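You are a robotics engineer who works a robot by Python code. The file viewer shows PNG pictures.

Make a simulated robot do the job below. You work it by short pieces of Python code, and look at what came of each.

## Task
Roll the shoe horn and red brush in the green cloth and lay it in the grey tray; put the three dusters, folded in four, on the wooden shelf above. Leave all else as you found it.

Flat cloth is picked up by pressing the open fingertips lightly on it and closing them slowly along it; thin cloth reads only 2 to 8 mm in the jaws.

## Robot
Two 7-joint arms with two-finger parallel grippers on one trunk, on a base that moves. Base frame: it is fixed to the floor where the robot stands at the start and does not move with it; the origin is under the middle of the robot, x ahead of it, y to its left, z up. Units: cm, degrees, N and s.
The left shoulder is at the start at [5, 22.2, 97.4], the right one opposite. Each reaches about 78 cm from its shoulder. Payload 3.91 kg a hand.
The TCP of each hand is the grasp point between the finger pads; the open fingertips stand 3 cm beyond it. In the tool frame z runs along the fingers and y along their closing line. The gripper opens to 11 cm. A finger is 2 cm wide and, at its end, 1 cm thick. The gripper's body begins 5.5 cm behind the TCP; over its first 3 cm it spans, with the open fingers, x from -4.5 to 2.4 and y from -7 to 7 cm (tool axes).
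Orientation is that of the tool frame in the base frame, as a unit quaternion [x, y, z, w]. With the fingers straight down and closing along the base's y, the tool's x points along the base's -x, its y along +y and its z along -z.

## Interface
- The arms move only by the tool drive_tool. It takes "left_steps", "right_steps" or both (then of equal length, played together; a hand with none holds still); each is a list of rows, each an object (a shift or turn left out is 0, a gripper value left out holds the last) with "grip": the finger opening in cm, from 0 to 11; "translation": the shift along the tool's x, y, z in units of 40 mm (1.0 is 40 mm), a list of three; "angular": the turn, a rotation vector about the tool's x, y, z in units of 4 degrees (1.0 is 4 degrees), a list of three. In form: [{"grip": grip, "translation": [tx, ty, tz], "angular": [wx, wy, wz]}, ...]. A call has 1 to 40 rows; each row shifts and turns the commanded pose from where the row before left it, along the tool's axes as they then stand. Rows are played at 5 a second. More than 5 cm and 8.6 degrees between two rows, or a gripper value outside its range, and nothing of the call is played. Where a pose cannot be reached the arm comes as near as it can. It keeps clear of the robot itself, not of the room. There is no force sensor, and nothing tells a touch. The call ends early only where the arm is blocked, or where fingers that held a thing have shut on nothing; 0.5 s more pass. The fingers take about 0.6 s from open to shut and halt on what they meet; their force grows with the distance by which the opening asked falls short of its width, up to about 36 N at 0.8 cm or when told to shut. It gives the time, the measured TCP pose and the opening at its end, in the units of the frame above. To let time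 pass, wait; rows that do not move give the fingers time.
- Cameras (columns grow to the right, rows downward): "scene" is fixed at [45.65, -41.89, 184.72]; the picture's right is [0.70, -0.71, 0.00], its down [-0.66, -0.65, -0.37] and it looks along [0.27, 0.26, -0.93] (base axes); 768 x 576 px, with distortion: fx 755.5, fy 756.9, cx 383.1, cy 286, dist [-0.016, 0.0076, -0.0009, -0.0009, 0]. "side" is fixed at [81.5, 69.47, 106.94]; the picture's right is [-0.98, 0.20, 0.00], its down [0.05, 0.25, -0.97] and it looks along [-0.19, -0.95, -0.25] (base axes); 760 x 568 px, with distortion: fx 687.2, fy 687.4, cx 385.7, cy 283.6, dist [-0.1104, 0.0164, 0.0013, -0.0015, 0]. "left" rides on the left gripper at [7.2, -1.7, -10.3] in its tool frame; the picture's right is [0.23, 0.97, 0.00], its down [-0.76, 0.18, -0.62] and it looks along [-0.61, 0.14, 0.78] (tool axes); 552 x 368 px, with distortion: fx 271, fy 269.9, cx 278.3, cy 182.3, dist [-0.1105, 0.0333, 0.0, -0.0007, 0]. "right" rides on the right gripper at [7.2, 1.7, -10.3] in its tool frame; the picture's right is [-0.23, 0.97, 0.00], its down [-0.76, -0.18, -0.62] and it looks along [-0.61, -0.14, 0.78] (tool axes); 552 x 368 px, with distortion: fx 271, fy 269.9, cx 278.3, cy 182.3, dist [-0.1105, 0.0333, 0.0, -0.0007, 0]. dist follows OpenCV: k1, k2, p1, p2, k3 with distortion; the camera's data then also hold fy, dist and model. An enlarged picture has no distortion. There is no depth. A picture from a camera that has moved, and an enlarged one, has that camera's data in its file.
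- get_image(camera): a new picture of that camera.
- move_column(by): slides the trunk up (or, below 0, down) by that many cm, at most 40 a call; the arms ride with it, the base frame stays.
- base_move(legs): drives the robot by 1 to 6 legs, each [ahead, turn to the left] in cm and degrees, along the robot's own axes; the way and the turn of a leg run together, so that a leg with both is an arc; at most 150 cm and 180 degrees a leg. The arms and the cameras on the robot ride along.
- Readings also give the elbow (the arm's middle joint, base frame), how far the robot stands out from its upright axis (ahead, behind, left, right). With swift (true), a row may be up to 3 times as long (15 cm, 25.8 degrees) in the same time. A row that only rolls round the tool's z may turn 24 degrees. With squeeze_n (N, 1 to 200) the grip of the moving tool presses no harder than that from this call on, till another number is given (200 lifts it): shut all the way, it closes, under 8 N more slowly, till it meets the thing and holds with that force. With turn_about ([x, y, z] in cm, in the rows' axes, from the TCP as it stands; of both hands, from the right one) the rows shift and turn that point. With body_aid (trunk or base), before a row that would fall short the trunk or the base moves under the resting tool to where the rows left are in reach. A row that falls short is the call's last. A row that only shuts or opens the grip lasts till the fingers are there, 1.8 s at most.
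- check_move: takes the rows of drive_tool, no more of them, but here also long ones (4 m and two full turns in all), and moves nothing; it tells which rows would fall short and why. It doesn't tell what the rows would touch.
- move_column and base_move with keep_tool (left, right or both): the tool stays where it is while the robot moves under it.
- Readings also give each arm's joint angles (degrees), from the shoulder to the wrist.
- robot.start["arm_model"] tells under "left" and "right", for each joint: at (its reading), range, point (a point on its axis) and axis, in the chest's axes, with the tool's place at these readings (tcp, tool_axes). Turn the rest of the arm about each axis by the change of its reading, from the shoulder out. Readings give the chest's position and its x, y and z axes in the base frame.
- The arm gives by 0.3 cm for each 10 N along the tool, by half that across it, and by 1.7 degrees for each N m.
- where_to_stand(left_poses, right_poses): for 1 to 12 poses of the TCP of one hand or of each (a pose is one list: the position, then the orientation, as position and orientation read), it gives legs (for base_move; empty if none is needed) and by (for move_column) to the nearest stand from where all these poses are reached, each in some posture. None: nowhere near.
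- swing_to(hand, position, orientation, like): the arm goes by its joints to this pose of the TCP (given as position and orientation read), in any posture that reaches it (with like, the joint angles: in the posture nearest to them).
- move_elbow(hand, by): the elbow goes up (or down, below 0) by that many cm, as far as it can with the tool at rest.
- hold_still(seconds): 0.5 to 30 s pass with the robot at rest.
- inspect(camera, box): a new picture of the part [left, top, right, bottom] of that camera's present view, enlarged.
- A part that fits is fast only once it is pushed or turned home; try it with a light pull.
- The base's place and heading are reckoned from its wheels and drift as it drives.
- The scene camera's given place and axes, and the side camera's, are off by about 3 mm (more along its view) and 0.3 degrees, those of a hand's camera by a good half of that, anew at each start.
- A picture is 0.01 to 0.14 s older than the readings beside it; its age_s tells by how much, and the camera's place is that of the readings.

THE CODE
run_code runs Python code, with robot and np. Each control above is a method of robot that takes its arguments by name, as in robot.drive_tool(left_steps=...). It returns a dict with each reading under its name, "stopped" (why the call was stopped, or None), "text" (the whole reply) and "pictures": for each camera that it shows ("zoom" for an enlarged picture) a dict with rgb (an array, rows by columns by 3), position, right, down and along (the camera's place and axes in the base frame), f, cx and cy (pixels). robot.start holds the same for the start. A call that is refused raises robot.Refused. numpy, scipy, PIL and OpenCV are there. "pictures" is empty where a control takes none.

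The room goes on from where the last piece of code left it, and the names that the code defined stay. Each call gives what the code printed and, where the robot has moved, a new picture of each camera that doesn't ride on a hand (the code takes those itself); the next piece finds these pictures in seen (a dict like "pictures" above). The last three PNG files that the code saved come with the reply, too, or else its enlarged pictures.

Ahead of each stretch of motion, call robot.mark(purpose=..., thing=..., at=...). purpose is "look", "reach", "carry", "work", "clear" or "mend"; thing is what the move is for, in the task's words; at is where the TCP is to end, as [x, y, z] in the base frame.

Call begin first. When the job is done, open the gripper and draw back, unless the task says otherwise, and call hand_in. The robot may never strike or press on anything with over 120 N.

Request:
begin()

```text
The code runs in /workdir/runs/start0.
clock: 0.0
left_position: [46.39, 4.11, 99.55]
left_orientation: [0.0, 1.0, 0.0, 0.0]
left_gripper_width: 11.0
left_joint angles: [124.6, 13.0, -102.4, 71.5, -56.9, 97.3, -123.1]
left_elbow: [29.5, 27.0, 113.8]
right_position: [27.18, -61.35, 90.8]
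right_orientation: [0.001, 1.0, 0.001, 0.001]
right_gripper_width: 11.0
right_joint angles: [5.9, 133.0, -39.7, 82.5, -40.8, 72.8, 146.7]
right_elbow: [4.5, -44.9, 116.8]
trunk travel left (down, up): [-21.6, 26.6]
robot x, y, heading: [-0.11, -0.13, 0.3]
stands out: [51.0, 29.0, 34.0, 68.0]
chest position: [-0.0, 0.0, 97.43]
chest axes: [[1.0, 0.0, 0.0], [0.0, 1.0, 0.0], [0.0, 0.0, 1.0]]
at 0 s; pictures: scene, side
```

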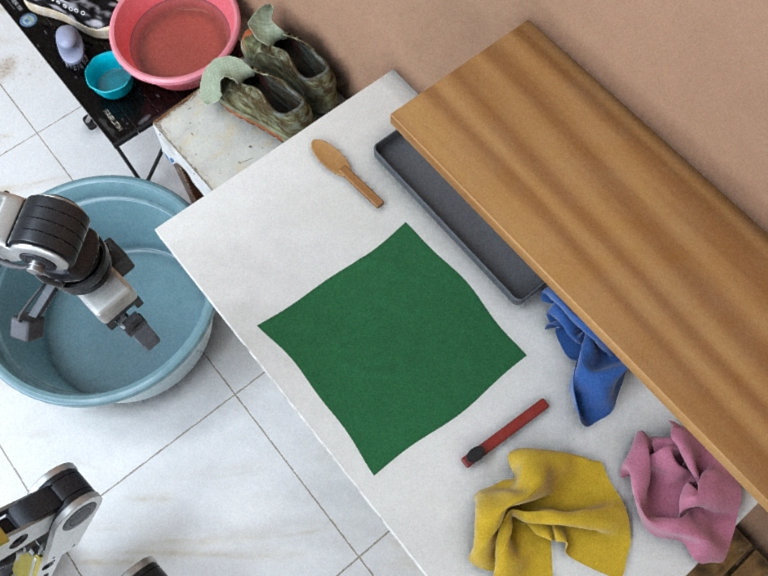

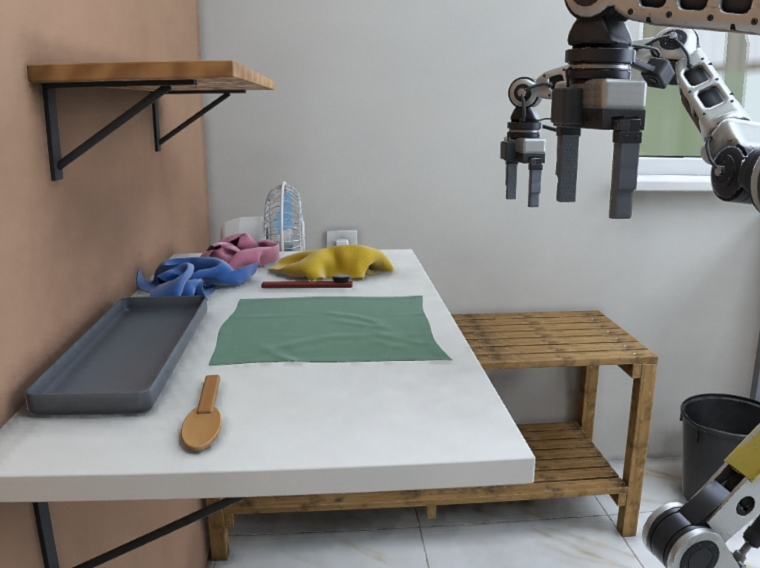

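```python
import numpy as np, cv2
from PIL import Image
print(robot.start.keys())
print(robot.start['text'])
for k,v in robot.start['pictures'].items():
    print(k,{a:(b if a!='rgb' else b.shape) for a,b in v.items()})
print(robot.start['arm_model'])
for c in ['left','right']:
    r=robot.get_image(camera=c)
    p=r['pictures'][c]
    print({a:(b if a!='rgb' else b.shape) for a,b in p.items()})
    Image.fromarray(p['rgb']).save(f'{c}.png')
```

```text
dict_keys(['stopped', 'text', 'clock', 'left_position', 'left_orientation', 'left_gripper_width', 'left_joint angles', 'left_elbow', 'right_position', 'right_orientation', 'right_gripper_width', 'right_joint angles', 'right_elbow', 'trunk travel left (down, up)', 'robot x, y, heading', 'stands out', 'chest position', 'chest axes', 'pictures', 'arm_model'])
clock: 0.0
left_position: [46.39, 4.11, 99.55]
left_orientation: [0.0, 1.0, 0.0, 0.0]
left_gripper_width: 11.0
left_joint angles: [124.6, 13.0, -102.4, 71.5, -56.9, 97.3, -123.1]
left_elbow: [29.5, 27.0, 113.8]
right_position: [27.18, -61.35, 90.8]
right_orientation: [0.001, 1.0, 0.001, 0.001]
right_gripper_width: 11.0
right_joint angles: [5.9, 133.0, -39.7, 82.5, -40.8, 72.8, 146.7]
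right_elbow: [4.5, -44.9, 116.8]
trunk travel left (down, up): [-21.6, 26.6]
robot x, y, heading: [-0.11, -0.13, 0.3]
stands out: [51.0, 29.0, 34.0, 68.0]
chest position: [-0.0, 0.0, 97.43]
chest axes: [[1.0, 0.0, 0.0], [0.0, 1.0, 0.0], [0.0, 0.0, 1.0]]
scene {'position': array([ 45.65, -41.89, 184.72]), 'right': array([ 0.6995, -0.7146,  0.    ]), 'down': array([-0.6631, -0.6491, -0.3728]), 'along': array([ 0.2664,  0.2608, -0.9279]), 'f': 755.5, 'cx': 383.1, 'cy': 286.0, 'fy': 756.9, 'dist': array([-0.016 ,  0.0076, -0.0009, -0.0009,  0.    ]), 'model': 'radial', 'age_s': 0.099, 'rgb': (576, 768, 3)}
right {'position': array([ 19.78, -59.76, 101.19]), 'right': array([0.2287, 0.9735, 0.0011]), 'down': array([ 0.7604, -0.1793,  0.6242]), 'along': array([ 0.6079, -0.1419, -0.7813]), 'f': 271.0, 'cx': 278.3, 'cy': 182.3, 'fy': 269.9, 'dist': array([-0.1105,  0.0333,  0.    , -0.0007,  0.    ]), 'model': 'radial', 'age_s': 0.026, 'rgb': (368, 552, 3)}
left {'position': array([ 39.16,   2.49, 109.97]), 'right': array([-2.283e-01,  9.736e-01, -7.000e-04]), 'down': array([0.7608, 0.1788, 0.6239]), 'along': array([ 0.6075,  0.1419, -0.7815]), 'f': 271.0, 'cx': 278.3, 'cy': 182.3, 'fy': 269.9, 'dist': array([-0.1105,  0.0333,  0.    , -0.0007,  0.    ]), 'model': 'radial', 'age_s': 0.044, 'rgb': (368, 552, 3)}
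side {'position': array([ 81.5 ,  69.47, 106.94]), 'right': array([-0.9808,  0.1951,  0.    ]), 'down': array([ 0.0494,  0.2482, -0.9675]), 'along': array([-0.1887, -0.9489, -0.2531]), 'f': 687.2, 'cx': 385.7, 'cy': 283.6, 'fy': 687.4, 'dist': array([-0.1104,  0.0164,  0.0013, -0.0015,  0.    ]), 'model': 'radial', 'age_s': 0.098, 'rgb': (568, 760, 3)}
{'left': {'at': [124.64, 12.99, -102.37, 71.48, -56.92, 97.28, -123.06], 'range': [[-66.0, 170.0], [-23.0, 147.0], [-147.0, 147.0], [2.0, 144.0], [-164.0, 164.0], [-115.0, 115.0], [-172.0, 172.0]], 'point': [[5.0, 15.78, 0.0], [5.0, 22.22, 0.0], [12.16, 24.23, 4.94], [29.46, 27.01, 16.38], [35.78, 20.38, 18.63], [46.39, 4.11, 21.12], [46.39, 4.11, 15.62]], 'axis': [[0.0, -1.0, 0.0], [-0.5684, 0.0, 0.8227], [-0.8017, -0.2249, -0.5539], [0.5156, 0.2088, -0.831], [-0.5415, 0.831, -0.1271], [0.8378, 0.5459, 0.0001], [-0.0003, 0.0003, 1.0]], 'slides': [False, False, False, False, False, False, False], 'tcp': [46.39, 4.1, 2.12], 'tool_axes': [[-1.0, -0.0005, -0.0003], [-0.0005, 1.0, -0.0003], [0.0003, -0.0003, -1.0]]}, 'right': {'at': [5.88, 132.99, -39.69, 82.55, -40.79, 72.85, 146.65], 'range': [[-66.0, 170.0], [-23.0, 147.0], [-147.0, 147.0], [2.0, 144.0], [-164.0, 164.0], [-115.0, 115.0], [-172.0, 172.0]], 'point': [[5.0, -15.78, 0.0], [5.0, -22.22, 0.0], [4.38, -28.75, 6.06], [4.55, -44.86, 19.42], [11.55, -51.05, 18.15], [27.16, -61.37, 12.38], [27.17, -61.36, 6.88]], 'axis': [[0.0, -1.0, 0.0], [-0.9947, 0.0, -0.1025], [-0.0699, -0.7314, 0.6783], [0.5776, 0.5248, 0.6253], [0.7974, -0.5267, -0.2946], [0.5515, 0.8342, 0.0013], [0.001, 0.0009, -1.0]], 'slides': [False, False, False, False, False, False, False], 'tcp': [27.18, -61.35, -6.62], 'tool_axes': [[-1.0, 0.0021, -0.001], [0.0021, 1.0, 0.0009], [0.001, 0.0009, -1.0]]}}
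{'position': array([ 39.16,   2.49, 109.97]), 'right': array([-2.283e-01,  9.736e-01, -7.000e-04]), 'down': array([0.7608, 0.1788, 0.6239]), 'along': array([ 0.6075,  0.1419, -0.7815]), 'f': 271.0, 'cx': 278.3, 'cy': 182.3, 'fy': 269.9, 'dist': array([-0.1105,  0.0333,  0.    , -0.0007,  0.    ]), 'model': 'radial', 'age_s': 0.044, 'rgb': (368, 552, 3)}
{'position': array([ 19.78, -59.76, 101.19]), 'right': array([0.2287, 0.9735, 0.0011]), 'down': array([ 0.7604, -0.1793,  0.6242]), 'along': array([ 0.6079, -0.1419, -0.7813]), 'f': 271.0, 'cx': 278.3, 'cy': 182.3, 'fy': 269.9, 'dist': array([-0.1105,  0.0333,  0.    , -0.0007,  0.    ]), 'model': 'radial', 'age_s': 0.026, 'rgb': (368, 552, 3)}
at 0 s; pictures: left.png, right.png
```

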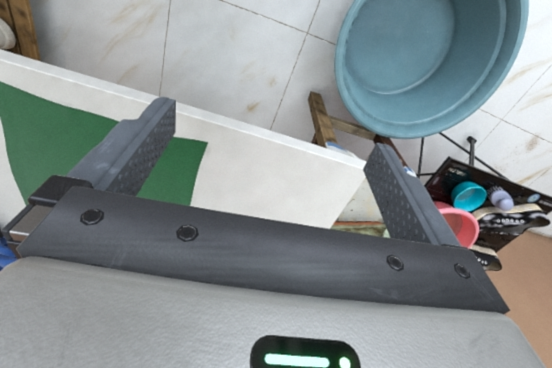

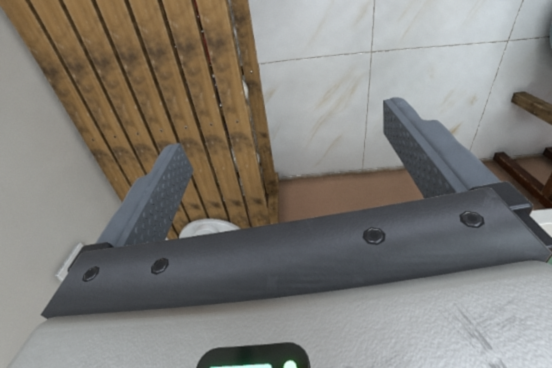

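```python
from scipy.spatial.transform import Rotation as R
np.set_printoptions(precision=2,suppress=True)
def ray(p,u,v):
    K=np.array([[p['f'],0,p['cx']],[0,p.get('fy',p['f']),p['cy']],[0,0,1.]])
    d=p.get('dist',None)
    if d is None: d=np.zeros(5)
    n=cv2.undistortPointsIter(np.array([[[u,v]]],float),K,np.array(d,float),None,None,(cv2.TERM_CRITERIA_COUNT|cv2.TERM_CRITERIA_EPS,50,1e-9))[0,0]
    r=n[0]*np.array(p['right'])+n[1]*np.array(p['down'])+np.array(p['along'])
    return np.array(p['position'],float), r/np.linalg.norm(r)
def onz(p,u,v,z):
    o,r=ray(p,u,v); return o+r*(z-o[2])/r[2]
def proj(p,X):
    X=np.atleast_2d(np.array(X,float))-p['position']
    c=np.stack([X@p['right'],X@p['down'],X@p['along']],1)
    x=c[:,0]/c[:,2]; y=c[:,1]/c[:,2]
    d=p.get('dist',None)
    if d is None: d=np.zeros(5)
    r2=x*x+y*y; k=1+d[0]*r2+d[1]*r2**2+d[4]*r2**3
    xd=x*k+2*d[2]*x*y+d[3]*(r2+2*x*x); yd=y*k+d[2]*(r2+2*y*y)+2*d[3]*x*y
    return np.stack([p['f']*xd+p['cx'],p.get('fy',p['f'])*yd+p['cy']],1)
def tri(*obs):
    A=np.zeros((3,3));b=np.zeros(3);rs=[]
    for p,u,v in obs:
        o,r=ray(p,u,v);M=np.eye(3)-np.outer(r,r);A+=M;b+=M@o;rs.append((o,M))
    X=np.linalg.solve(A,b)
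    return X,[round(float(np.linalg.norm(M@(X-o))),2) for o,M in rs]
S0=robot.start['pictures']['scene'];D0=robot.start['pictures']['side']
def zoom(cam,box,name=None):
    r=robot.inspect(camera=cam,box=[int(b) for b in box]); p=r['pictures']['zoom']
    if name: Image.fromarray(p['rgb']).save(name)
    return p
for nm,a,b in [('table corner near-left',(155,229),(535,456)),('cloth FL',(258,326),(452,360)),('cloth BL',(407,222),(209,364)),('cloth BR',(526,355),(239,299)),('cloth FR',(374,475),(423,295)),('shelf FL',(391,115),(233,61)),('shelf BL',(528,20),(27,66))]:
    print(nm,tri((S0,*a),(D0,*b)))
z1=zoom('scene',[420,260,768,576],'z1.png')
z2=zoom('side',[110,200,430,340],'z2.png')
z3=zoom('scene',[270,100,560,320],'z3.png')
print({a:(b if a!='rgb' else b.shape) for a,b in z1.items()})
```

```text
table corner near-left (array([58.37, 20.39, 77.88]), [0.28, 0.28])
cloth FL (array([58.89, -3.09, 77.89]), [0.24, 0.24])
cloth BL (array([86.92, -6.97, 77.95]), [0.2, 0.2])
cloth BR (array([ 83.59, -34.55,  77.81]), [0.32, 0.32])
cloth FR (array([ 55.45, -30.75,  78.04]), [0.18, 0.18])
shelf FL (array([ 82.55,  -7.17, 111.57]), [0.15, 0.15])
shelf BL (array([104.17,  -9.46, 111.48]), [0.16, 0.16])
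{'position': array([ 45.65, -41.89, 184.72]), 'right': array([ 0.7 , -0.71,  0.  ]), 'down': array([-0.66, -0.65, -0.37]), 'along': array([ 0.27,  0.26, -0.93]), 'f': 1369.4, 'cx': 56.8, 'cy': 47.0, 'age_s': 0.099, 'rgb': (576, 768, 3)}
at 0 s; pictures: z1.png, z2.png, z3.png
```

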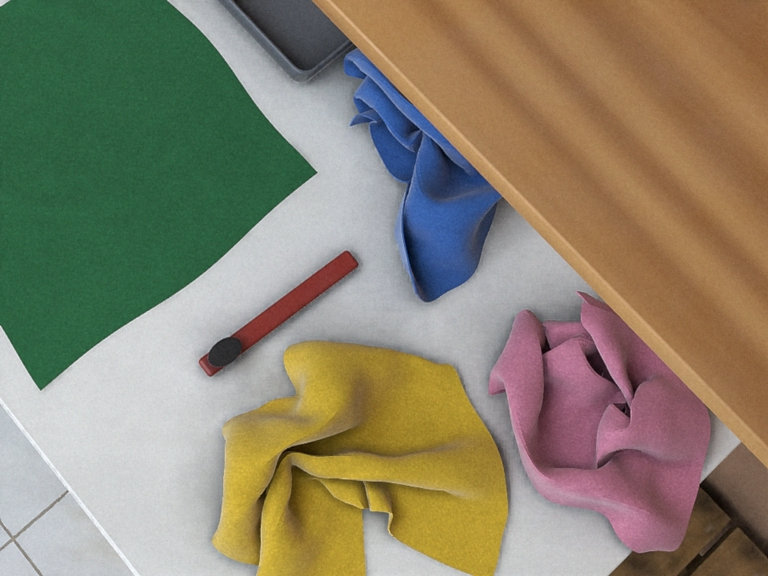

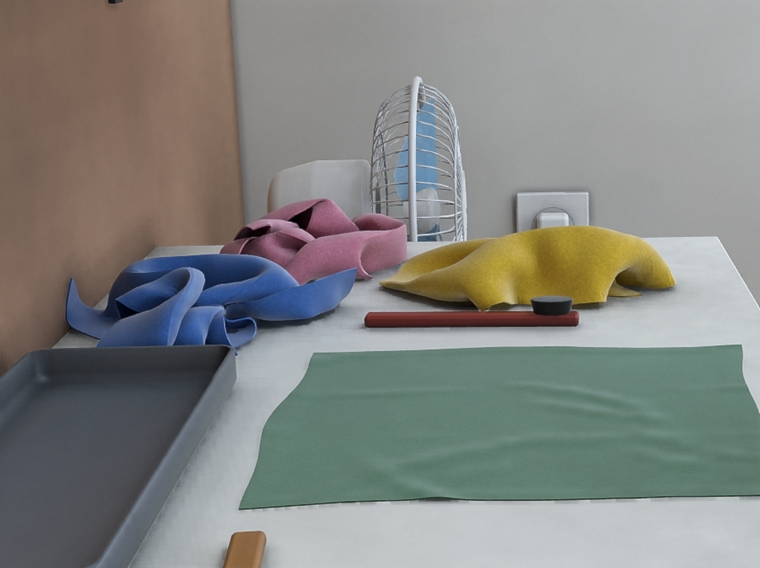

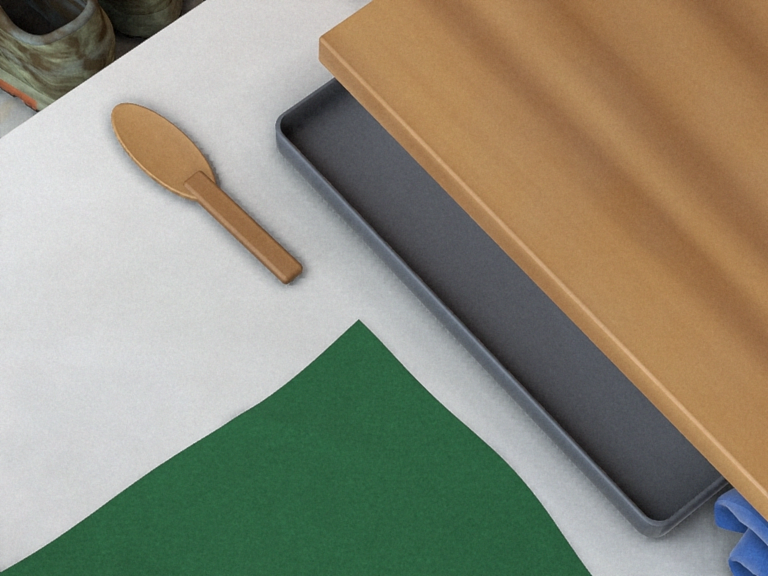

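```python
ZT=77.8
def topview(p,z=ZT,xr=(40,112),yr=(-95,30),s=8,name=None,grid=10,pts=None):
    xs=np.arange(xr[1],xr[0],-1/s); ys=np.arange(yr[1],yr[0],-1/s)
    Y,X=np.meshgrid(ys,xs)
    P=np.stack([X.ravel(),Y.ravel(),np.full(X.size,z)],1)
    uv=proj(p,P).reshape(X.shape+(2,)).astype(np.float32)
    im=cv2.remap(np.ascontiguousarray(p['rgb']),uv[...,0],uv[...,1],cv2.INTER_CUBIC)
    if grid:
        ov=im.copy()
        for x in range(int(np.ceil(xr[0]/grid)*grid),int(xr[1])+1,grid):
            r=int(round((xr[1]-x)*s)); cv2.line(ov,(0,r),(im.shape[1],r),(255,255,255),1)
        for y in range(int(np.ceil(yr[0]/grid)*grid),int(yr[1])+1,grid):
            c=int(round((yr[1]-y)*s)); cv2.line(ov,(c,0),(c,im.shape[0]),(255,255,255),1)
        im=cv2.addWeighted(ov,0.35,im,0.65,0)
        for x in range(int(np.ceil(xr[0]/grid)*grid),int(xr[1])+1,grid):
            r=int(round((xr[1]-x)*s)); cv2.putText(im,str(x),(2,r-2),0,0.4,(255,0,0),1)
        for y in range(int(np.ceil(yr[0]/grid)*grid),int(yr[1])+1,grid):
            c=int(round((yr[1]-y)*s)); cv2.putText(im,str(y),(c+2,12),0,0.4,(255,0,0),1)
    if pts is not None:
        for q in pts: cv2.circle(im,(int((yr[1]-q[1])*s),int((xr[1]-q[0])*s)),4,(255,0,255),1)
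    if name: Image.fromarray(im).save(name)
    return im
topview(S0,name='top.png');
for nm,a,b in [('table BL',(393,69),None),('tray FL',(375,149),(150,394)),('tray FR',(519,301),(207,297)),('horn tip',(314,141),(195,452)),('horn end',(381,203),(213,376)),('brush near',(465,463),(353,284)),('brush far',(546,403),(262,284))]:
    print(nm,onz(S0,*a,ZT), tri((S0,*a),(D0,*b)) if b else '')
for q in [(200,252),(412,249),(172,254),(0,424)]: print(q,onz(D0,*q,ZT))
print('table edge',onz(S0,425,575,ZT),onz(S0,757,503,ZT),onz(S0,698,570,ZT))
print('shelf edge',onz(S0,767,511,111.5),onz(S0,767,232,111.5),onz(D0,275,82,111.5))
zoom('side',[0,30,300,200],'z2.png');zoom('side',[0,280,300,480],'z3.png');
```

```text
table BL [106.32  15.1   77.8 ] 
tray FL [92.74  6.07 77.8 ] (array([91.96,  5.17, 79.85]), [0.12, 0.12])
tray FR [ 89.   -28.26  77.8 ] (array([ 88.19, -28.55,  80.1 ]), [0.11, 0.11])
horn tip [86.78 14.35 77.8 ] (array([87.04, 14.3 , 77.95]), [0.3, 0.3])
horn end [86.29 -1.64 77.8 ] (array([86.23, -1.88, 78.47]), [0.18, 0.18])
brush near [ 65.35 -38.62  77.8 ] (array([ 65.37, -38.65,  78.29]), [0.11, 0.11])
brush far [ 79.8  -41.26  77.8 ] (array([ 79.93, -41.28,  78.3 ]), [0.28, 0.28])
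(200, 252) [ 92.13 -72.39  77.8 ]
(412, 249) [ 48.88 -66.55  77.8 ]
(172, 254) [ 97.68 -71.61  77.8 ]
(0, 424) [106.52   5.2   77.8 ]
table edge [ 50.78 -44.66  77.8 ] [ 89.37 -71.06  77.8 ] [ 76.61 -70.32  77.8 ]
shelf edge [ 75.64 -62.96 111.5 ] [100.16 -46.58 111.5 ] [ 75.74 -70.07 111.5 ]
at 0 s; pictures: top.png, z2.png, z3.png
```

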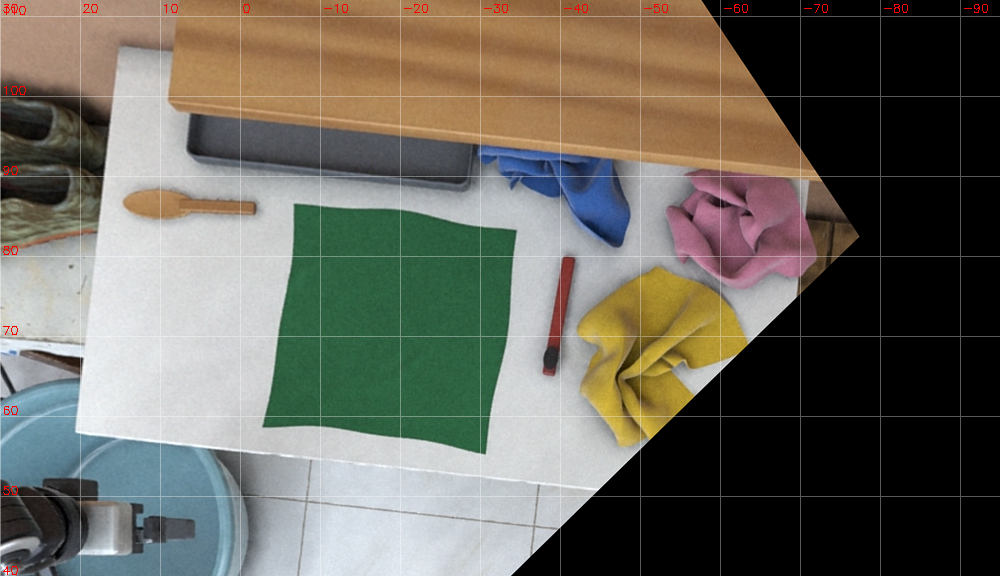

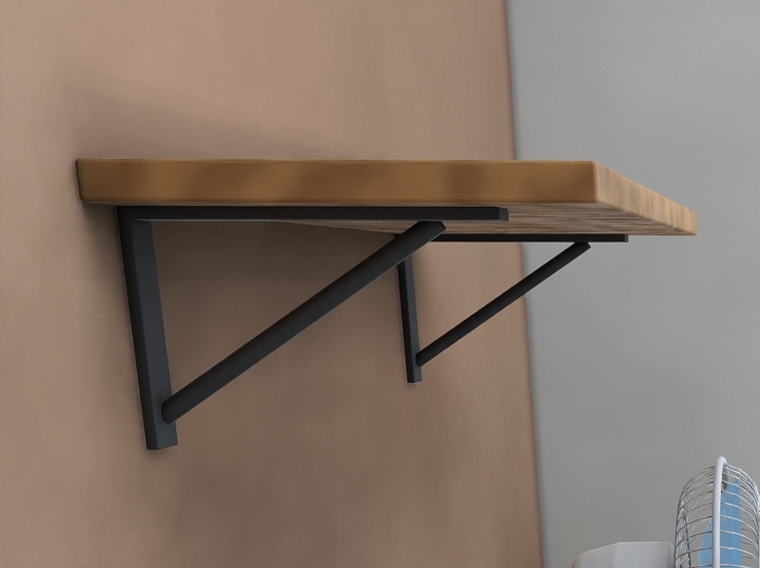

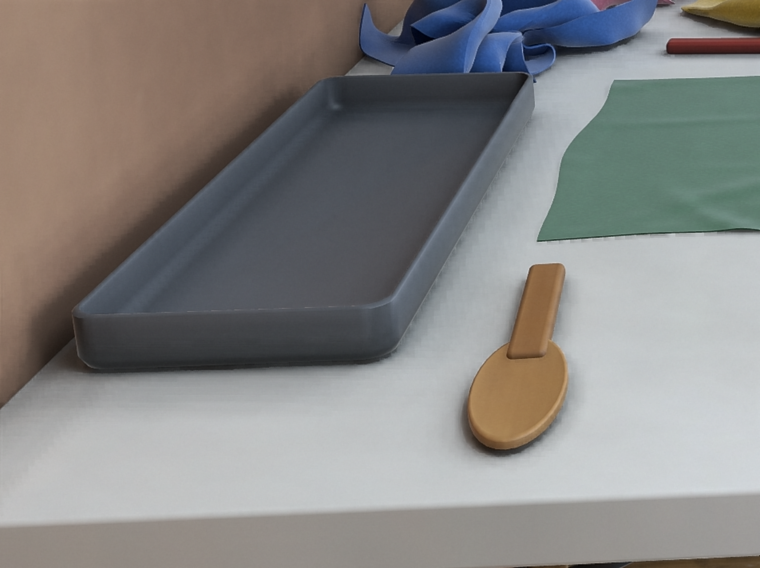

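```python
import time,os
print(os.cpu_count())
YAW=np.radians(-6.5)
EA=np.array([np.cos(YAW),np.sin(YAW),0]); EB=np.array([np.sin(YAW),-np.cos(YAW),0]); EZ=np.array([0,0,1.])
O=np.array([58.4,20.4,ZT])
def W(a,b,h=0): return O+a*EA+b*EB+h*EZ
def T(X):
    X=np.array(X,float)-O; return np.stack([X@EA,X@EB,X@EZ],-1)
print('knee',tri((S0,78,510),(D0,690,560)))
for q in [(0,375),(90,405),(160,380),(213,320),(110,177)]:
    print('basin',onz(S0,*q,20),T(onz(S0,*q,20)),T(onz(S0,*q,30)))
L0=robot.get_image(camera='left')['pictures']['left']
for q in [(336,60),(410,137),(528,10),(480,105),(352,5)]:
    print('basin L',T(onz(L0,*q,20)),T(onz(L0,*q,30)))
print('robot',T([0,0,0]))
a=zoom('scene',[290,125,410,215],'z1.png')
b=zoom('scene',[445,385,565,475],'z2.png')
c=zoom('side',[245,230,405,310],'z3.png')
```

```text
2
knee (array([21.48,  2.71, 48.53]), [4.24, 4.24])
basin [17.25 50.88 20.  ] [-44.34 -25.62 -57.8 ] [-41.99 -20.22 -47.8 ]
basin [27.28 30.92 20.  ] [-32.11  -6.93 -57.8 ] [-30.5   -2.66 -47.8 ]
basin [41.78 24.26 20.  ] [-16.95  -1.95 -57.8 ] [-16.26   2.01 -47.8 ]
basin [59.43 26.56 20.  ] [  0.33  -6.23 -57.8 ] [ -0.03  -2.01 -47.8 ]
basin [66.16 73.59 20.  ] [  1.68 -53.73 -57.8 ] [  1.24 -46.62 -47.8 ]
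basin L [ -2.74  -4.62 -57.8 ] [ -4.34  -1.89 -47.8 ]
basin L [ 12.4 -44.3 -57.8] [  9.12 -37.16 -47.8 ]
basin L [-37.17 -52.32 -57.8 ] [-34.94 -44.29 -47.8 ]
basin L [ -8.37 -61.23 -57.8 ] [ -9.34 -52.2  -47.8 ]
basin L [-18.5   -2.07 -57.8 ] [-18.35   0.38 -47.8 ]
robot [-55.72  26.88 -77.8 ]
at 0 s; pictures: z1.png, z2.png, z3.png
```

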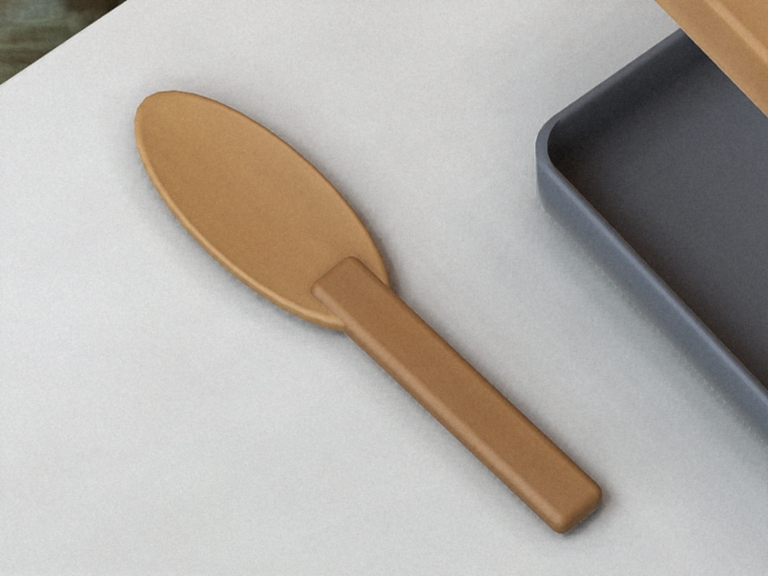

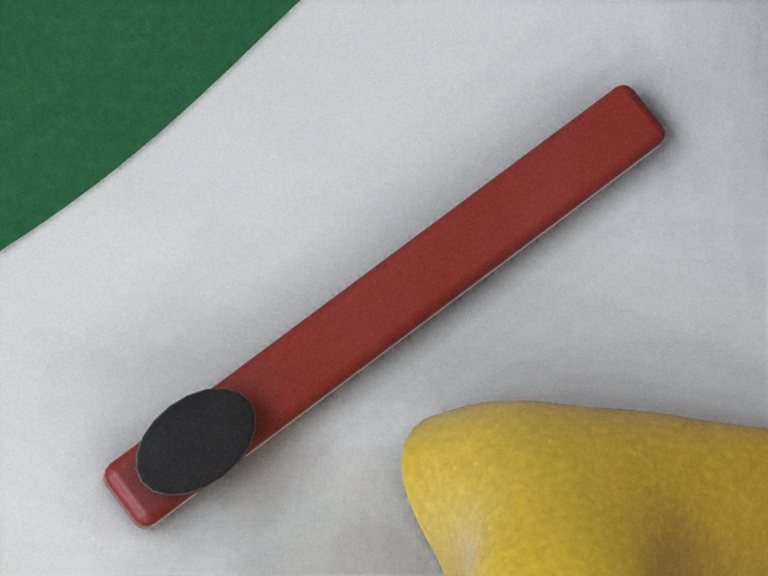

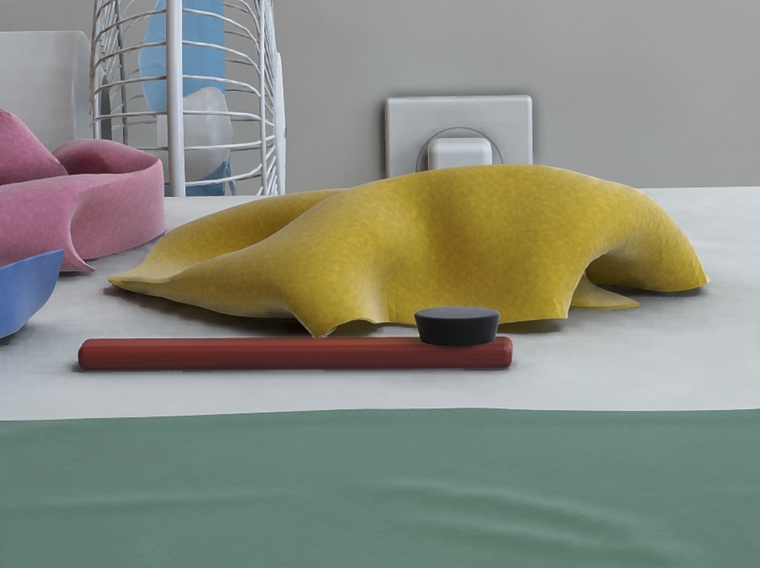

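```python
def Tz(p,u,v,h): return T(onz(p,u,v,ZT+h))
print('horn tip',Tz(a,148,97,0.5),'end',Tz(a,562,528,1),Tz(a,602,492,1),'handle start',Tz(a,312,288,1),Tz(a,352,257,1),'blade',Tz(a,205,245,.5),Tz(a,310,160,.5))
print('brush',Tz(b,104,470,1),Tz(b,143,527,1),Tz(b,624,85,1),Tz(b,666,133,1),'bristle',Tz(b,196,441,2))
def onb(p,u,v,bb):
    o,r=ray(p,u,v); o=T(o); r=np.array([r@EA,r@EB,r[2]]); return o+r*(bb-o[1])/r[1]
def ona(p,u,v,aa):
    o,r=ray(p,u,v); o=T(o); r=np.array([r@EA,r@EB,r[2]]); return o+r*(aa-o[0])/r[0]
print('brush side',onb(c,300,338,57.5),onb(c,300,369,57.5),onb(c,457,310,58.2))
print('side cam',T(D0['position']),'scene cam',T(S0['position']))
zb=zoom('side',[0,30,300,200])
print('bracket top',ona(zb,119,207,48.6),'bottom',ona(zb,147,449,48.6))
for bb in (28,30):
    print(bb,onb(zb,165,415,bb),onb(zb,440,226,bb),onb(zb,500,212,bb),onb(zb,119,207,bb))
print('bracket2',ona(zb,408,382,48.6), 'shelf right end',ona(zb,696,213,27.1), 'under',onb(zb,596,202,24.7))
for q in [(258,326),(407,222),(526,355),(374,475),(330,284),(466,283),(450,420),(312,385)]: print('cloth',Tz(S0,*q,0.1))
print('tray',T([91.96,5.17,79.85]),T([88.19,-28.55,80.1]),[Tz(D0,*q,2.3) for q in [(27,393),(150,390),(207,296),(124,298)]])
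R0=robot.get_image(camera='right')['pictures']['right']
for z in (40,45,50): print('fan base',T(onz(R0,208,222,z)),'bench',T(onz(D0,657,356,z)),T(onz(D0,599,310,z)))
print('bench foot',T(onz(D0,630,535,0)), 'fan top',[onb(D0,285,181,bb) for bb in (100,110,120)])
```

```text
horn tip [28.72  2.86  0.5 ] end [28.98 19.47  1.  ] [30.38 19.32  1.  ] handle start [28.37 10.22  1.  ] [29.7  10.15  1.  ] blade [27.19  7.27  0.5 ] [30.8   6.97  0.5 ]
brush [13.39 57.13  1.  ] [13.24 58.57  1.  ] [28.04 58.08  1.  ] [28.01 59.46  1.  ] bristle [15.16 57.97  2.  ]
brush side [21.07 57.5   1.23] [21.1  57.5   0.12] [15.66 58.2   1.93]
side cam [ 17.4  -51.37  29.14] scene cam [ -5.62  63.33 106.92]
bracket top [48.6  27.41 32.04] bottom [48.6  27.14 21.37]
28 [47.95 28.   22.84] [34.82 28.   31.27] [32.09 28.   31.9 ] [48.84 28.   32.06]
30 [48.72 30.   22.68] [35.26 30.   31.33] [32.46 30.   31.96] [49.63 30.   32.13]
bracket2 [48.6  76.04 21.34] shelf right end [27.1  80.85 33.7 ] under [27.31 24.7  32.21]
cloth [ 2.92 23.24  0.1 ]
cloth [31.23 23.98  0.1 ]
cloth [30.88 51.78  0.1 ]
cloth [ 2.69 51.12  0.1 ]
cloth [15.38 24.67  0.1 ]
cloth [31.59 37.63  0.1 ]
cloth [15.9  51.97  0.1 ]
cloth [ 3.74 35.51  0.1 ]
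tray [35.07 11.33  2.05] [35.14 45.26  2.3 ] [array([47.38, 11.71,  2.3 ]), array([35.28, 11.84,  2.3 ]), array([35.36, 45.97,  2.3 ]), array([47.37, 45.87,  2.3 ])]
fan base [ 33.29 114.74 -37.8 ] bench [-72.54 118.18 -37.8 ] [-73.  162.5 -37.8]
fan base [ 28.17 112.23 -32.8 ] bench [-65.82 105.51 -32.8 ] [-66.25 146.53 -32.8 ]
fan base [ 23.06 109.71 -27.8 ] bench [-59.1   92.85 -27.8 ] [-59.5  130.55 -27.8 ]
bench foot [-58.41  93.96 -77.8 ] fan top [array([ 26.87, 100.  ,  13.03]), array([ 27.49, 110.  ,  11.97]), array([ 28.12, 120.  ,  10.9 ])]
at 0 s; pictures: 013_zoom.png
```

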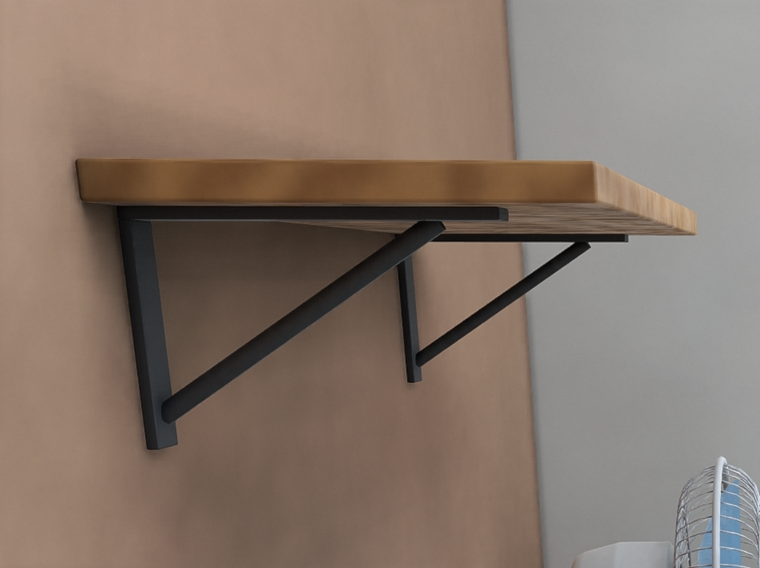

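```python
zh=zoom('side',[480,0,760,230],'z1.png')
zs=zoom('scene',[0,170,240,370],'z2.png')
tcp=np.array([46.39,4.11,99.55])
def ony(p,u,v,y):
    o,r=ray(p,u,v); return o+r*(y-o[1])/r[1]
print(proj(zh,[tcp+[0,6,-3],tcp+[0,-6,-3],tcp+[0,0,19],tcp+[-7.2,-1.7,10.3]]))
print(proj(zs,[tcp+[0,6,-3],tcp+[0,-6,-3],tcp+[0,0,19],tcp+[-7.2,-1.7,10.3]]))
print(zh['f']/np.linalg.norm(tcp-zh['position']), zs['f']/np.linalg.norm(tcp+[0,0,15]-zs['position']))
```

```text
[[372.26 537.47]
 [242.69 499.18]
 [343.05 -10.11]
 [455.06 211.52]]
[[295.33 302.14]
 [468.79 484.28]
 [173.05 165.56]
 [137.12 427.71]]
21.200260748947294 25.91203663915378
at 0 s; pictures: z1.png, z2.png
```

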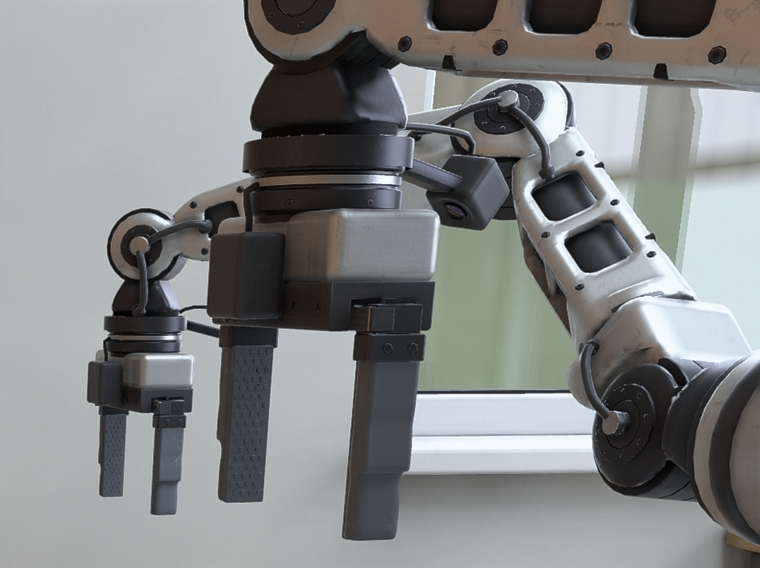

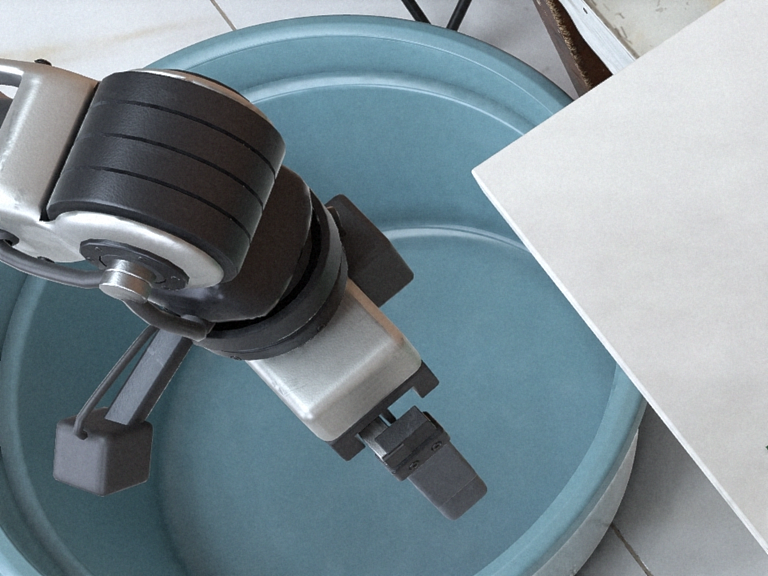

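```python
from scipy.interpolate import PchipInterpolator
R0m=R.from_matrix(np.diag([-1.,1,-1])); RY=R.from_euler('z',YAW)
OFF=np.zeros(3)   # told frame minus true (fixed camera) frame, set after the drive
def Wr(a,b,h): return W(a,b,h)+OFF
def Tr(X): return T(np.array(X,float)-OFF)
def rot(psi,la=0,lb=0):
    # la, lb: the wrist leans towards +a / +b by these degrees (rotation-vector style)
    return RY*R.from_rotvec(np.radians([lb,la,0]))*R.from_euler('z',psi,degrees=True)*R0m
def unrot(Q,near=0):
    M=RY.inv()*Q*R0m.inv(); up=M.apply([0,0,1.])
    ax=np.cross([0,0,1.],up); s=np.linalg.norm(ax); rv=ax/s*np.arctan2(s,up[2]) if s>1e-9 else np.zeros(3)
    psi=np.degrees((R.from_rotvec(rv).inv()*M).as_rotvec()[2]); psi+=360*np.round((near-psi)/360)
    return psi,np.degrees(rv[1]),np.degrees(rv[0])
def pose(k):
    Q=rot(*k[3:6]); return Wr(*k[:3])-3*Q.apply([0,0,1.]),Q
ST={'r':robot.start}; CUR={}; PSI={'left':6,'right':6}; GR={'left':11.,'right':11.}
def meas(h,r=None):
    r=r or ST['r']; Q=R.from_quat(r[h+'_orientation']); tip=np.array(r[h+'_position'])+3*Q.apply([0,0,1.])
    return np.array([*Tr(tip),*unrot(Q,PSI[h]),r[h+'_gripper_width']])
def sync():
    for h in ('left','right'):
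        m=meas(h); m[6]=GR[h]; CUR[h]=m
def show(r=None):
    r=r or ST['r']
    for h in ('left','right'):
        print(h,'tip',meas(h,r),'j',r[h+'_joint angles'],'elb',Tr(r[h+'_elbow']))
    print('clock',r['clock'],'stopped',r['stopped'],'chest',Tr(r['chest position']))
def handpts(k,h):
    p,Q=pose(k); w=max(k[6],0)/2; P=[]
    for s in (-1,1):
        for x in (-1,1):
            P+=[(x,s*w,3),(x,s*(w+1),3),(x*1.2,s*(w+1.4),-1),(x*1.3,s*(w+1.6),-5.5)]
        for z in (-5.5,-9.5): P+=[(2.4,s*5.3,z),(-2.2,s*5.3,z),(-4.5,s*2.2,z)]
    nf=len(P)
    cy=-1.9 if h=='left' else 1.9
    for d in [(2,0,0),(0,2,0),(0,-2,0),(0,0,2),(0,0,-2),(1.5,0,1.5)]: P.append((8+d[0],cy+d[1],-11.3+d[2]))
    for t in np.arange(0,6.28,0.785): P.append((4.2*np.cos(t),4.2*np.sin(t),-12.5))
    X=Tr(Q.apply(np.array(P,float))+p)
    return X,Tr(p+Q.apply([0,0,-19.]))
def boxd(X,lo,hi):
    X=np.atleast_2d(X); d=np.maximum(np.array(lo)-X,X-np.array(hi)); return np.linalg.norm(np.maximum(d,0),axis=1)+np.minimum(d.max(1),0)
def segd(X,A,B):
    X=np.atleast_2d(X);A=np.array(A,float);B=np.array(B,float);t=np.clip((X-A)@(B-A)/((B-A)@(B-A)),0,1); return np.linalg.norm(X-A-t[:,None]*(B-A),axis=1)
def envd(X):
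    X=np.atleast_2d(X)
    return {'table':boxd(X,(0,0,-2.5),(49,87.5,0)),'shelf':boxd(X,(27.1,24.6,32),(49,81,33.7)),'wall':48.6-X[:,0],
      'strut':np.min([np.minimum(segd(X,(48,b,22.8),(34.8,b,31.3)),segd(X,(32,b,31.7),(48,b,31.7)))-0.7 for b in (28,77)],0),
      'tray':np.min([boxd(X,(35,11.3,0),(35.5,45.7,2.3)),boxd(X,(47,11.3,0),(47.6,45.7,2.3)),boxd(X,(35,11.3,0),(47.6,11.9,2.3)),boxd(X,(35,45.2,0),(47.6,45.8,2.3))],0)}
def clear(K,h):
    out={}
    for i,k in enumerate(K):
        X,w=handpts(k,h); e=envd(X); ew=envd(w)
        for n in e:
            v=min(e[n].min(),ew[n][0]-5.3)
            if n not in out or v<out[n][0]: out[n]=(round(float(v),1),i)
    return out
def traj(h,keys,n=None):
    # keys: (row, a,b,h, psi,la,lb, grip); None keeps the value before
    ts=[0];V=[CUR[h].copy()]
    for k in keys:
        v=V[-1].copy()
        for i,x in enumerate(k[1:]):
            if x is not None: v[i]=x
        ts.append(k[0]);V.append(v)
    n=n or ts[-1]
    ts=[-1]+ts+[max(n,ts[-1])+1];V=[V[0]]+V+[V[-1]]
    return PchipInterpolator(ts,np.array(V))(np.arange(0,n+1))
def rows(K):
    out=[];mx=[0,0]
    for i in range(1,len(K)):
        p0,Q0=pose(K[i-1]);p1,Q1=pose(K[i])
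        t=Q0.inv().apply(p1-p0);w=np.degrees((Q0.inv()*Q1).as_rotvec())
        mx=[max(mx[0],np.linalg.norm(t)),max(mx[1],np.linalg.norm(w))]
        out.append({'grip':float(np.clip(K[i][6],0,11)),'translation':[float(x) for x in t/4],'angular':[float(x) for x in w/4]})
    return out,np.round(mx,1)
LOG=[]
def go(L=None,Rr=None,dry=False,check=True,**kw):
    n=max([k[-1][0] for k in (L,Rr) if k is not None and not isinstance(k,np.ndarray)]+[len(k)-1 for k in (L,Rr) if isinstance(k,np.ndarray)])
    args={};Ks={}
    for h,k in (('left',L),('right',Rr)):
        if k is None: continue
        K=k if isinstance(k,np.ndarray) else traj(h,k,n); Ks[h]=K; args[h+'_steps'],mx=rows(K)
        if dry: print(h,'rows',n,'max step',mx,{a:b for a,b in clear(K,h).items() if b[0]<6})
    if dry:
        if len(Ks)==2:
            d=[]
            for kl,kr in zip(Ks['left'],Ks['right']):
                A,wa=handpts(kl,'left');B,wb=handpts(kr,'right')
                d.append(min(np.linalg.norm(A[:,None]-B[None],axis=2).min(),np.linalg.norm(wa-wb)-10))
            print('hands gap',round(min(d),1),int(np.argmin(d)))
        if check:
            try: print(robot.check_move(**args)['text'])
            except robot.Refused as e: print('refused',e)
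        return Ks
    r=robot.drive_tool(**args,**kw); ST['r']=r; LOG.append((Ks,r))
    for h in Ks: CUR[h]=Ks[h][-1].copy(); PSI[h]=CUR[h][3]; GR[h]=CUR[h][6]
    if r['stopped']:
        print('STOPPED',r['text']); sync()
    return r
def mark(purpose,thing,k):
    k=list(k)+[0,0,0][:max(0,6-len(k))]
    robot.mark(purpose=purpose,thing=thing,at=[round(float(x),1) for x in pose(k)[0]])
def pic(c,name=None):
    p=robot.get_image(camera=c)['pictures'][c]
    if c in('left','right'): p=dict(p); p['position']=np.array(p['position'])-OFF
    if name: Image.fromarray(p['rgb']).save(name)
    return p
def tv(p,h=0,ar=(-6,52),br=(-4,92),s=10,name=None,grid=5,pts=None):
    A,B=np.meshgrid(np.arange(ar[1],ar[0],-1/s),np.arange(br[0],br[1],1/s),indexing='ij')
    P=O+A.reshape(-1,1)*EA+B.reshape(-1,1)*EB+h*EZ
    uv=proj(p,P); dep=(P-p['position'])@p['along']; c=(P-p['position']); off=np.hypot(c@p['right'],c@p['down'])/np.maximum(dep,1e-6)
    uv[(dep<=0)|(off>1.6)]=-10
    uv=uv.reshape(A.shape+(2,)).astype(np.float32)
    im=cv2.remap(np.ascontiguousarray(p['rgb']),uv[...,0],uv[...,1],cv2.INTER_CUBIC)
    if grid:
        ov=im.copy()
        As=range(int(np.ceil(ar[0]/grid)*grid),int(ar[1])+1,grid);Bs=range(int(np.ceil(br[0]/grid)*grid),int(br[1])+1,grid)
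        for x in As: r=int(round((ar[1]-x)*s)); cv2.line(ov,(0,r),(im.shape[1],r),(255,255,255),1)
        for y in Bs: c=int(round((y-br[0])*s)); cv2.line(ov,(c,0),(c,im.shape[0]),(255,255,255),1)
        im=cv2.addWeighted(ov,0.25,im,0.75,0)
        for x in As: cv2.putText(im,str(x),(2,int(round((ar[1]-x)*s))-2),0,0.4,(255,0,0),1)
        for y in Bs: cv2.putText(im,str(y),(int(round((y-br[0])*s))+2,im.shape[0]-4),0,0.4,(255,0,0),1)
    if pts is not None:
        for q in pts: cv2.circle(im,(int((q[1]-br[0])*s),int((ar[1]-q[0])*s)),4,(255,0,255),1)
    if name: Image.fromarray(im).save(name)
    return im
def zt(cam,ar,br,hr=(0,4),name=None):
    p=S0 if cam=='scene' else D0
    uv=proj(p,[W(a,b,h) for a in ar for b in br for h in hr]); H,Wd=p['rgb'].shape[:2]
    return zoom(cam,[max(0,uv[:,0].min()),max(0,uv[:,1].min()),min(Wd,uv[:,0].max()),min(H,uv[:,1].max())],name)
sync(); show()
goal=W(-29,39,0); x0,y0,h0=robot.start['robot x, y, heading']
d=goal[:2]-[x0,y0]; hd=np.degrees(np.arctan2(d[1],d[0])); print(goal,d,hd)
legs=[[0,float(hd-h0)],[float(np.linalg.norm(d)),0],[0,float(-6.5-hd)]]
print(legs)
mark('reach','shoe horn and red brush',[17,35,18.7,0])
r=robot.base_move(legs=legs); ST['r']=r; sync(); print(r['text']); show()
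```

```text
left tip [-10.09  17.54  18.75   6.5    0.     0.    11.  ] j [124.6, 13.0, -102.4, 71.5, -56.9, 97.3, -123.1] elb [-29.46  -3.29  36.  ]
right tip [-21.76  84.75  10.     6.39  -0.1    0.13  11.  ] j [5.9, 133.0, -39.7, 82.5, -40.8, 72.8, 146.7] elb [-46.16  70.98  39.  ]
clock 0.0 stopped None chest [-55.72  26.88  19.63]
[ 25.17 -15.07  77.8 ] [ 25.28 -14.94] -30.574769202893997
[[0, -30.874769202893997], [29.364095396865192, 0], [0, 24.074769202893997]]
clock: 5.0
left_position: [71.71, -16.54, 99.53]
left_orientation: [0.058, 0.998, 0.0, 0.0]
left_gripper_width: 11.0
left_joint angles: [124.5, 13.0, -102.3, 71.4, -57.0, 97.3, -123.1]
left_elbow: [57.5, 8.2, 113.8]
right_position: [44.95, -79.33, 90.82]
right_orientation: [0.059, 0.998, 0.0, 0.001]
right_gripper_width: 11.0
right_joint angles: [5.9, 133.1, -39.8, 82.6, -40.7, 72.8, 146.6]
right_elbow: [24.4, -60.3, 116.9]
trunk travel left (down, up): [-21.6, 26.6]
robot x, y, heading: [24.99, -15.15, -7.0]
stands out: [51.0, 29.0, 34.0, 68.0]
chest position: [25.11, -15.24, 97.43]
chest axes: [[0.9932, -0.1161, -0.0001], [0.1161, 0.9932, 0.0], [0.0001, 0.0, 1.0]]
left tip [17.41 35.2  18.73 -0.15  0.    0.   11.  ] j [124.5, 13.0, -102.3, 71.4, -57.0, 97.3, -123.1] elb [ 0.49 12.22 36.  ]
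right tip [ -2.07 100.61  10.02  -0.27  -0.11   0.01  11.  ] j [5.9, 133.1, -39.8, 82.6, -40.7, 72.8, 146.6] elb [-24.65  84.03  39.1 ]
clock 5.0 stopped None chest [-29.04  39.18  19.63]
at 5 s; pictures: scene, side
```

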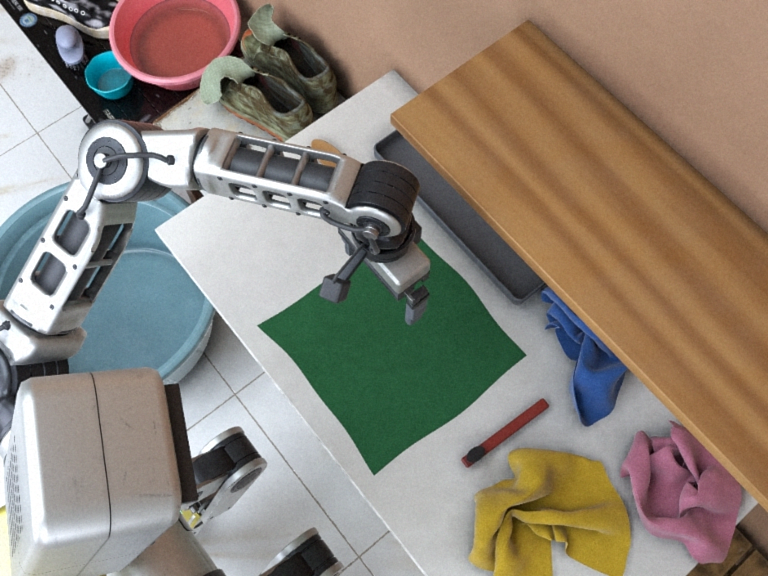

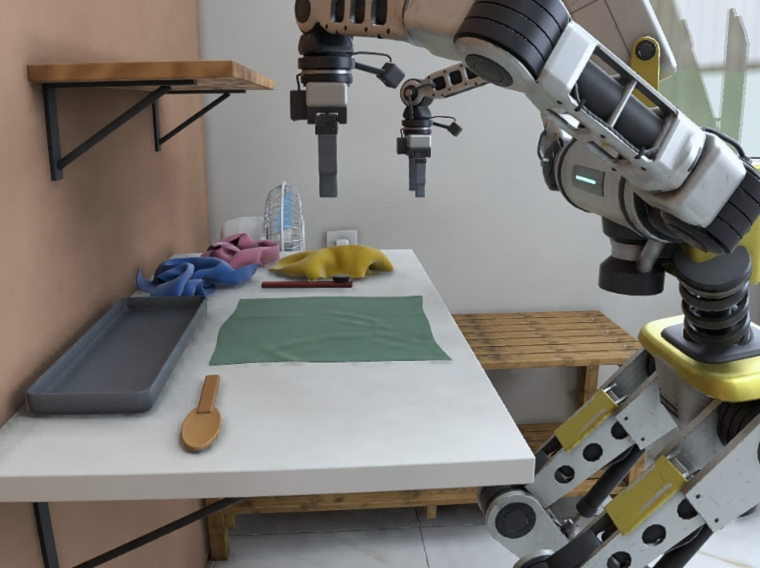

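```python
def tippts(h):
    m=meas(h); p,Q=pose(m); w=m[6]/2
    return p-OFF+Q.apply([(x,s*(w+t),3) for s in(-1,1) for t in (0,1) for x in (-1,1)])
def overlay(cam,X,pad=25,name=None):
    p=S0 if cam=='scene' else D0
    uv=proj(p,X); z=zoom(cam,[uv[:,0].min()-pad,uv[:,1].min()-pad,uv[:,0].max()+pad,uv[:,1].max()+pad])
    im=z['rgb'].copy()
    for u in proj(z,X): cv2.circle(im,(int(round(u[0])),int(round(u[1]))),3,(255,0,0),-1)
    if name: Image.fromarray(im).save(name)
    return im,z
i1,za=overlay('scene',tippts('left'));i2,zb=overlay('side',np.vstack([tippts('left'),tippts('right')]))
Image.fromarray(np.hstack([i1[:568],i2])).save('z1.png')
pl=pic('left');pr=pic('right')
Image.fromarray(np.hstack([pl['rgb'],pr['rgb']])).save('z2.png')
Image.fromarray(np.hstack([tv(pl,0.1,(0,40),(15,60),14),tv(S0,0.1,(0,40),(15,60),14)])).save('z3.png')
```

```text
at 5 s; pictures: z1.png, z2.png, z3.png
```

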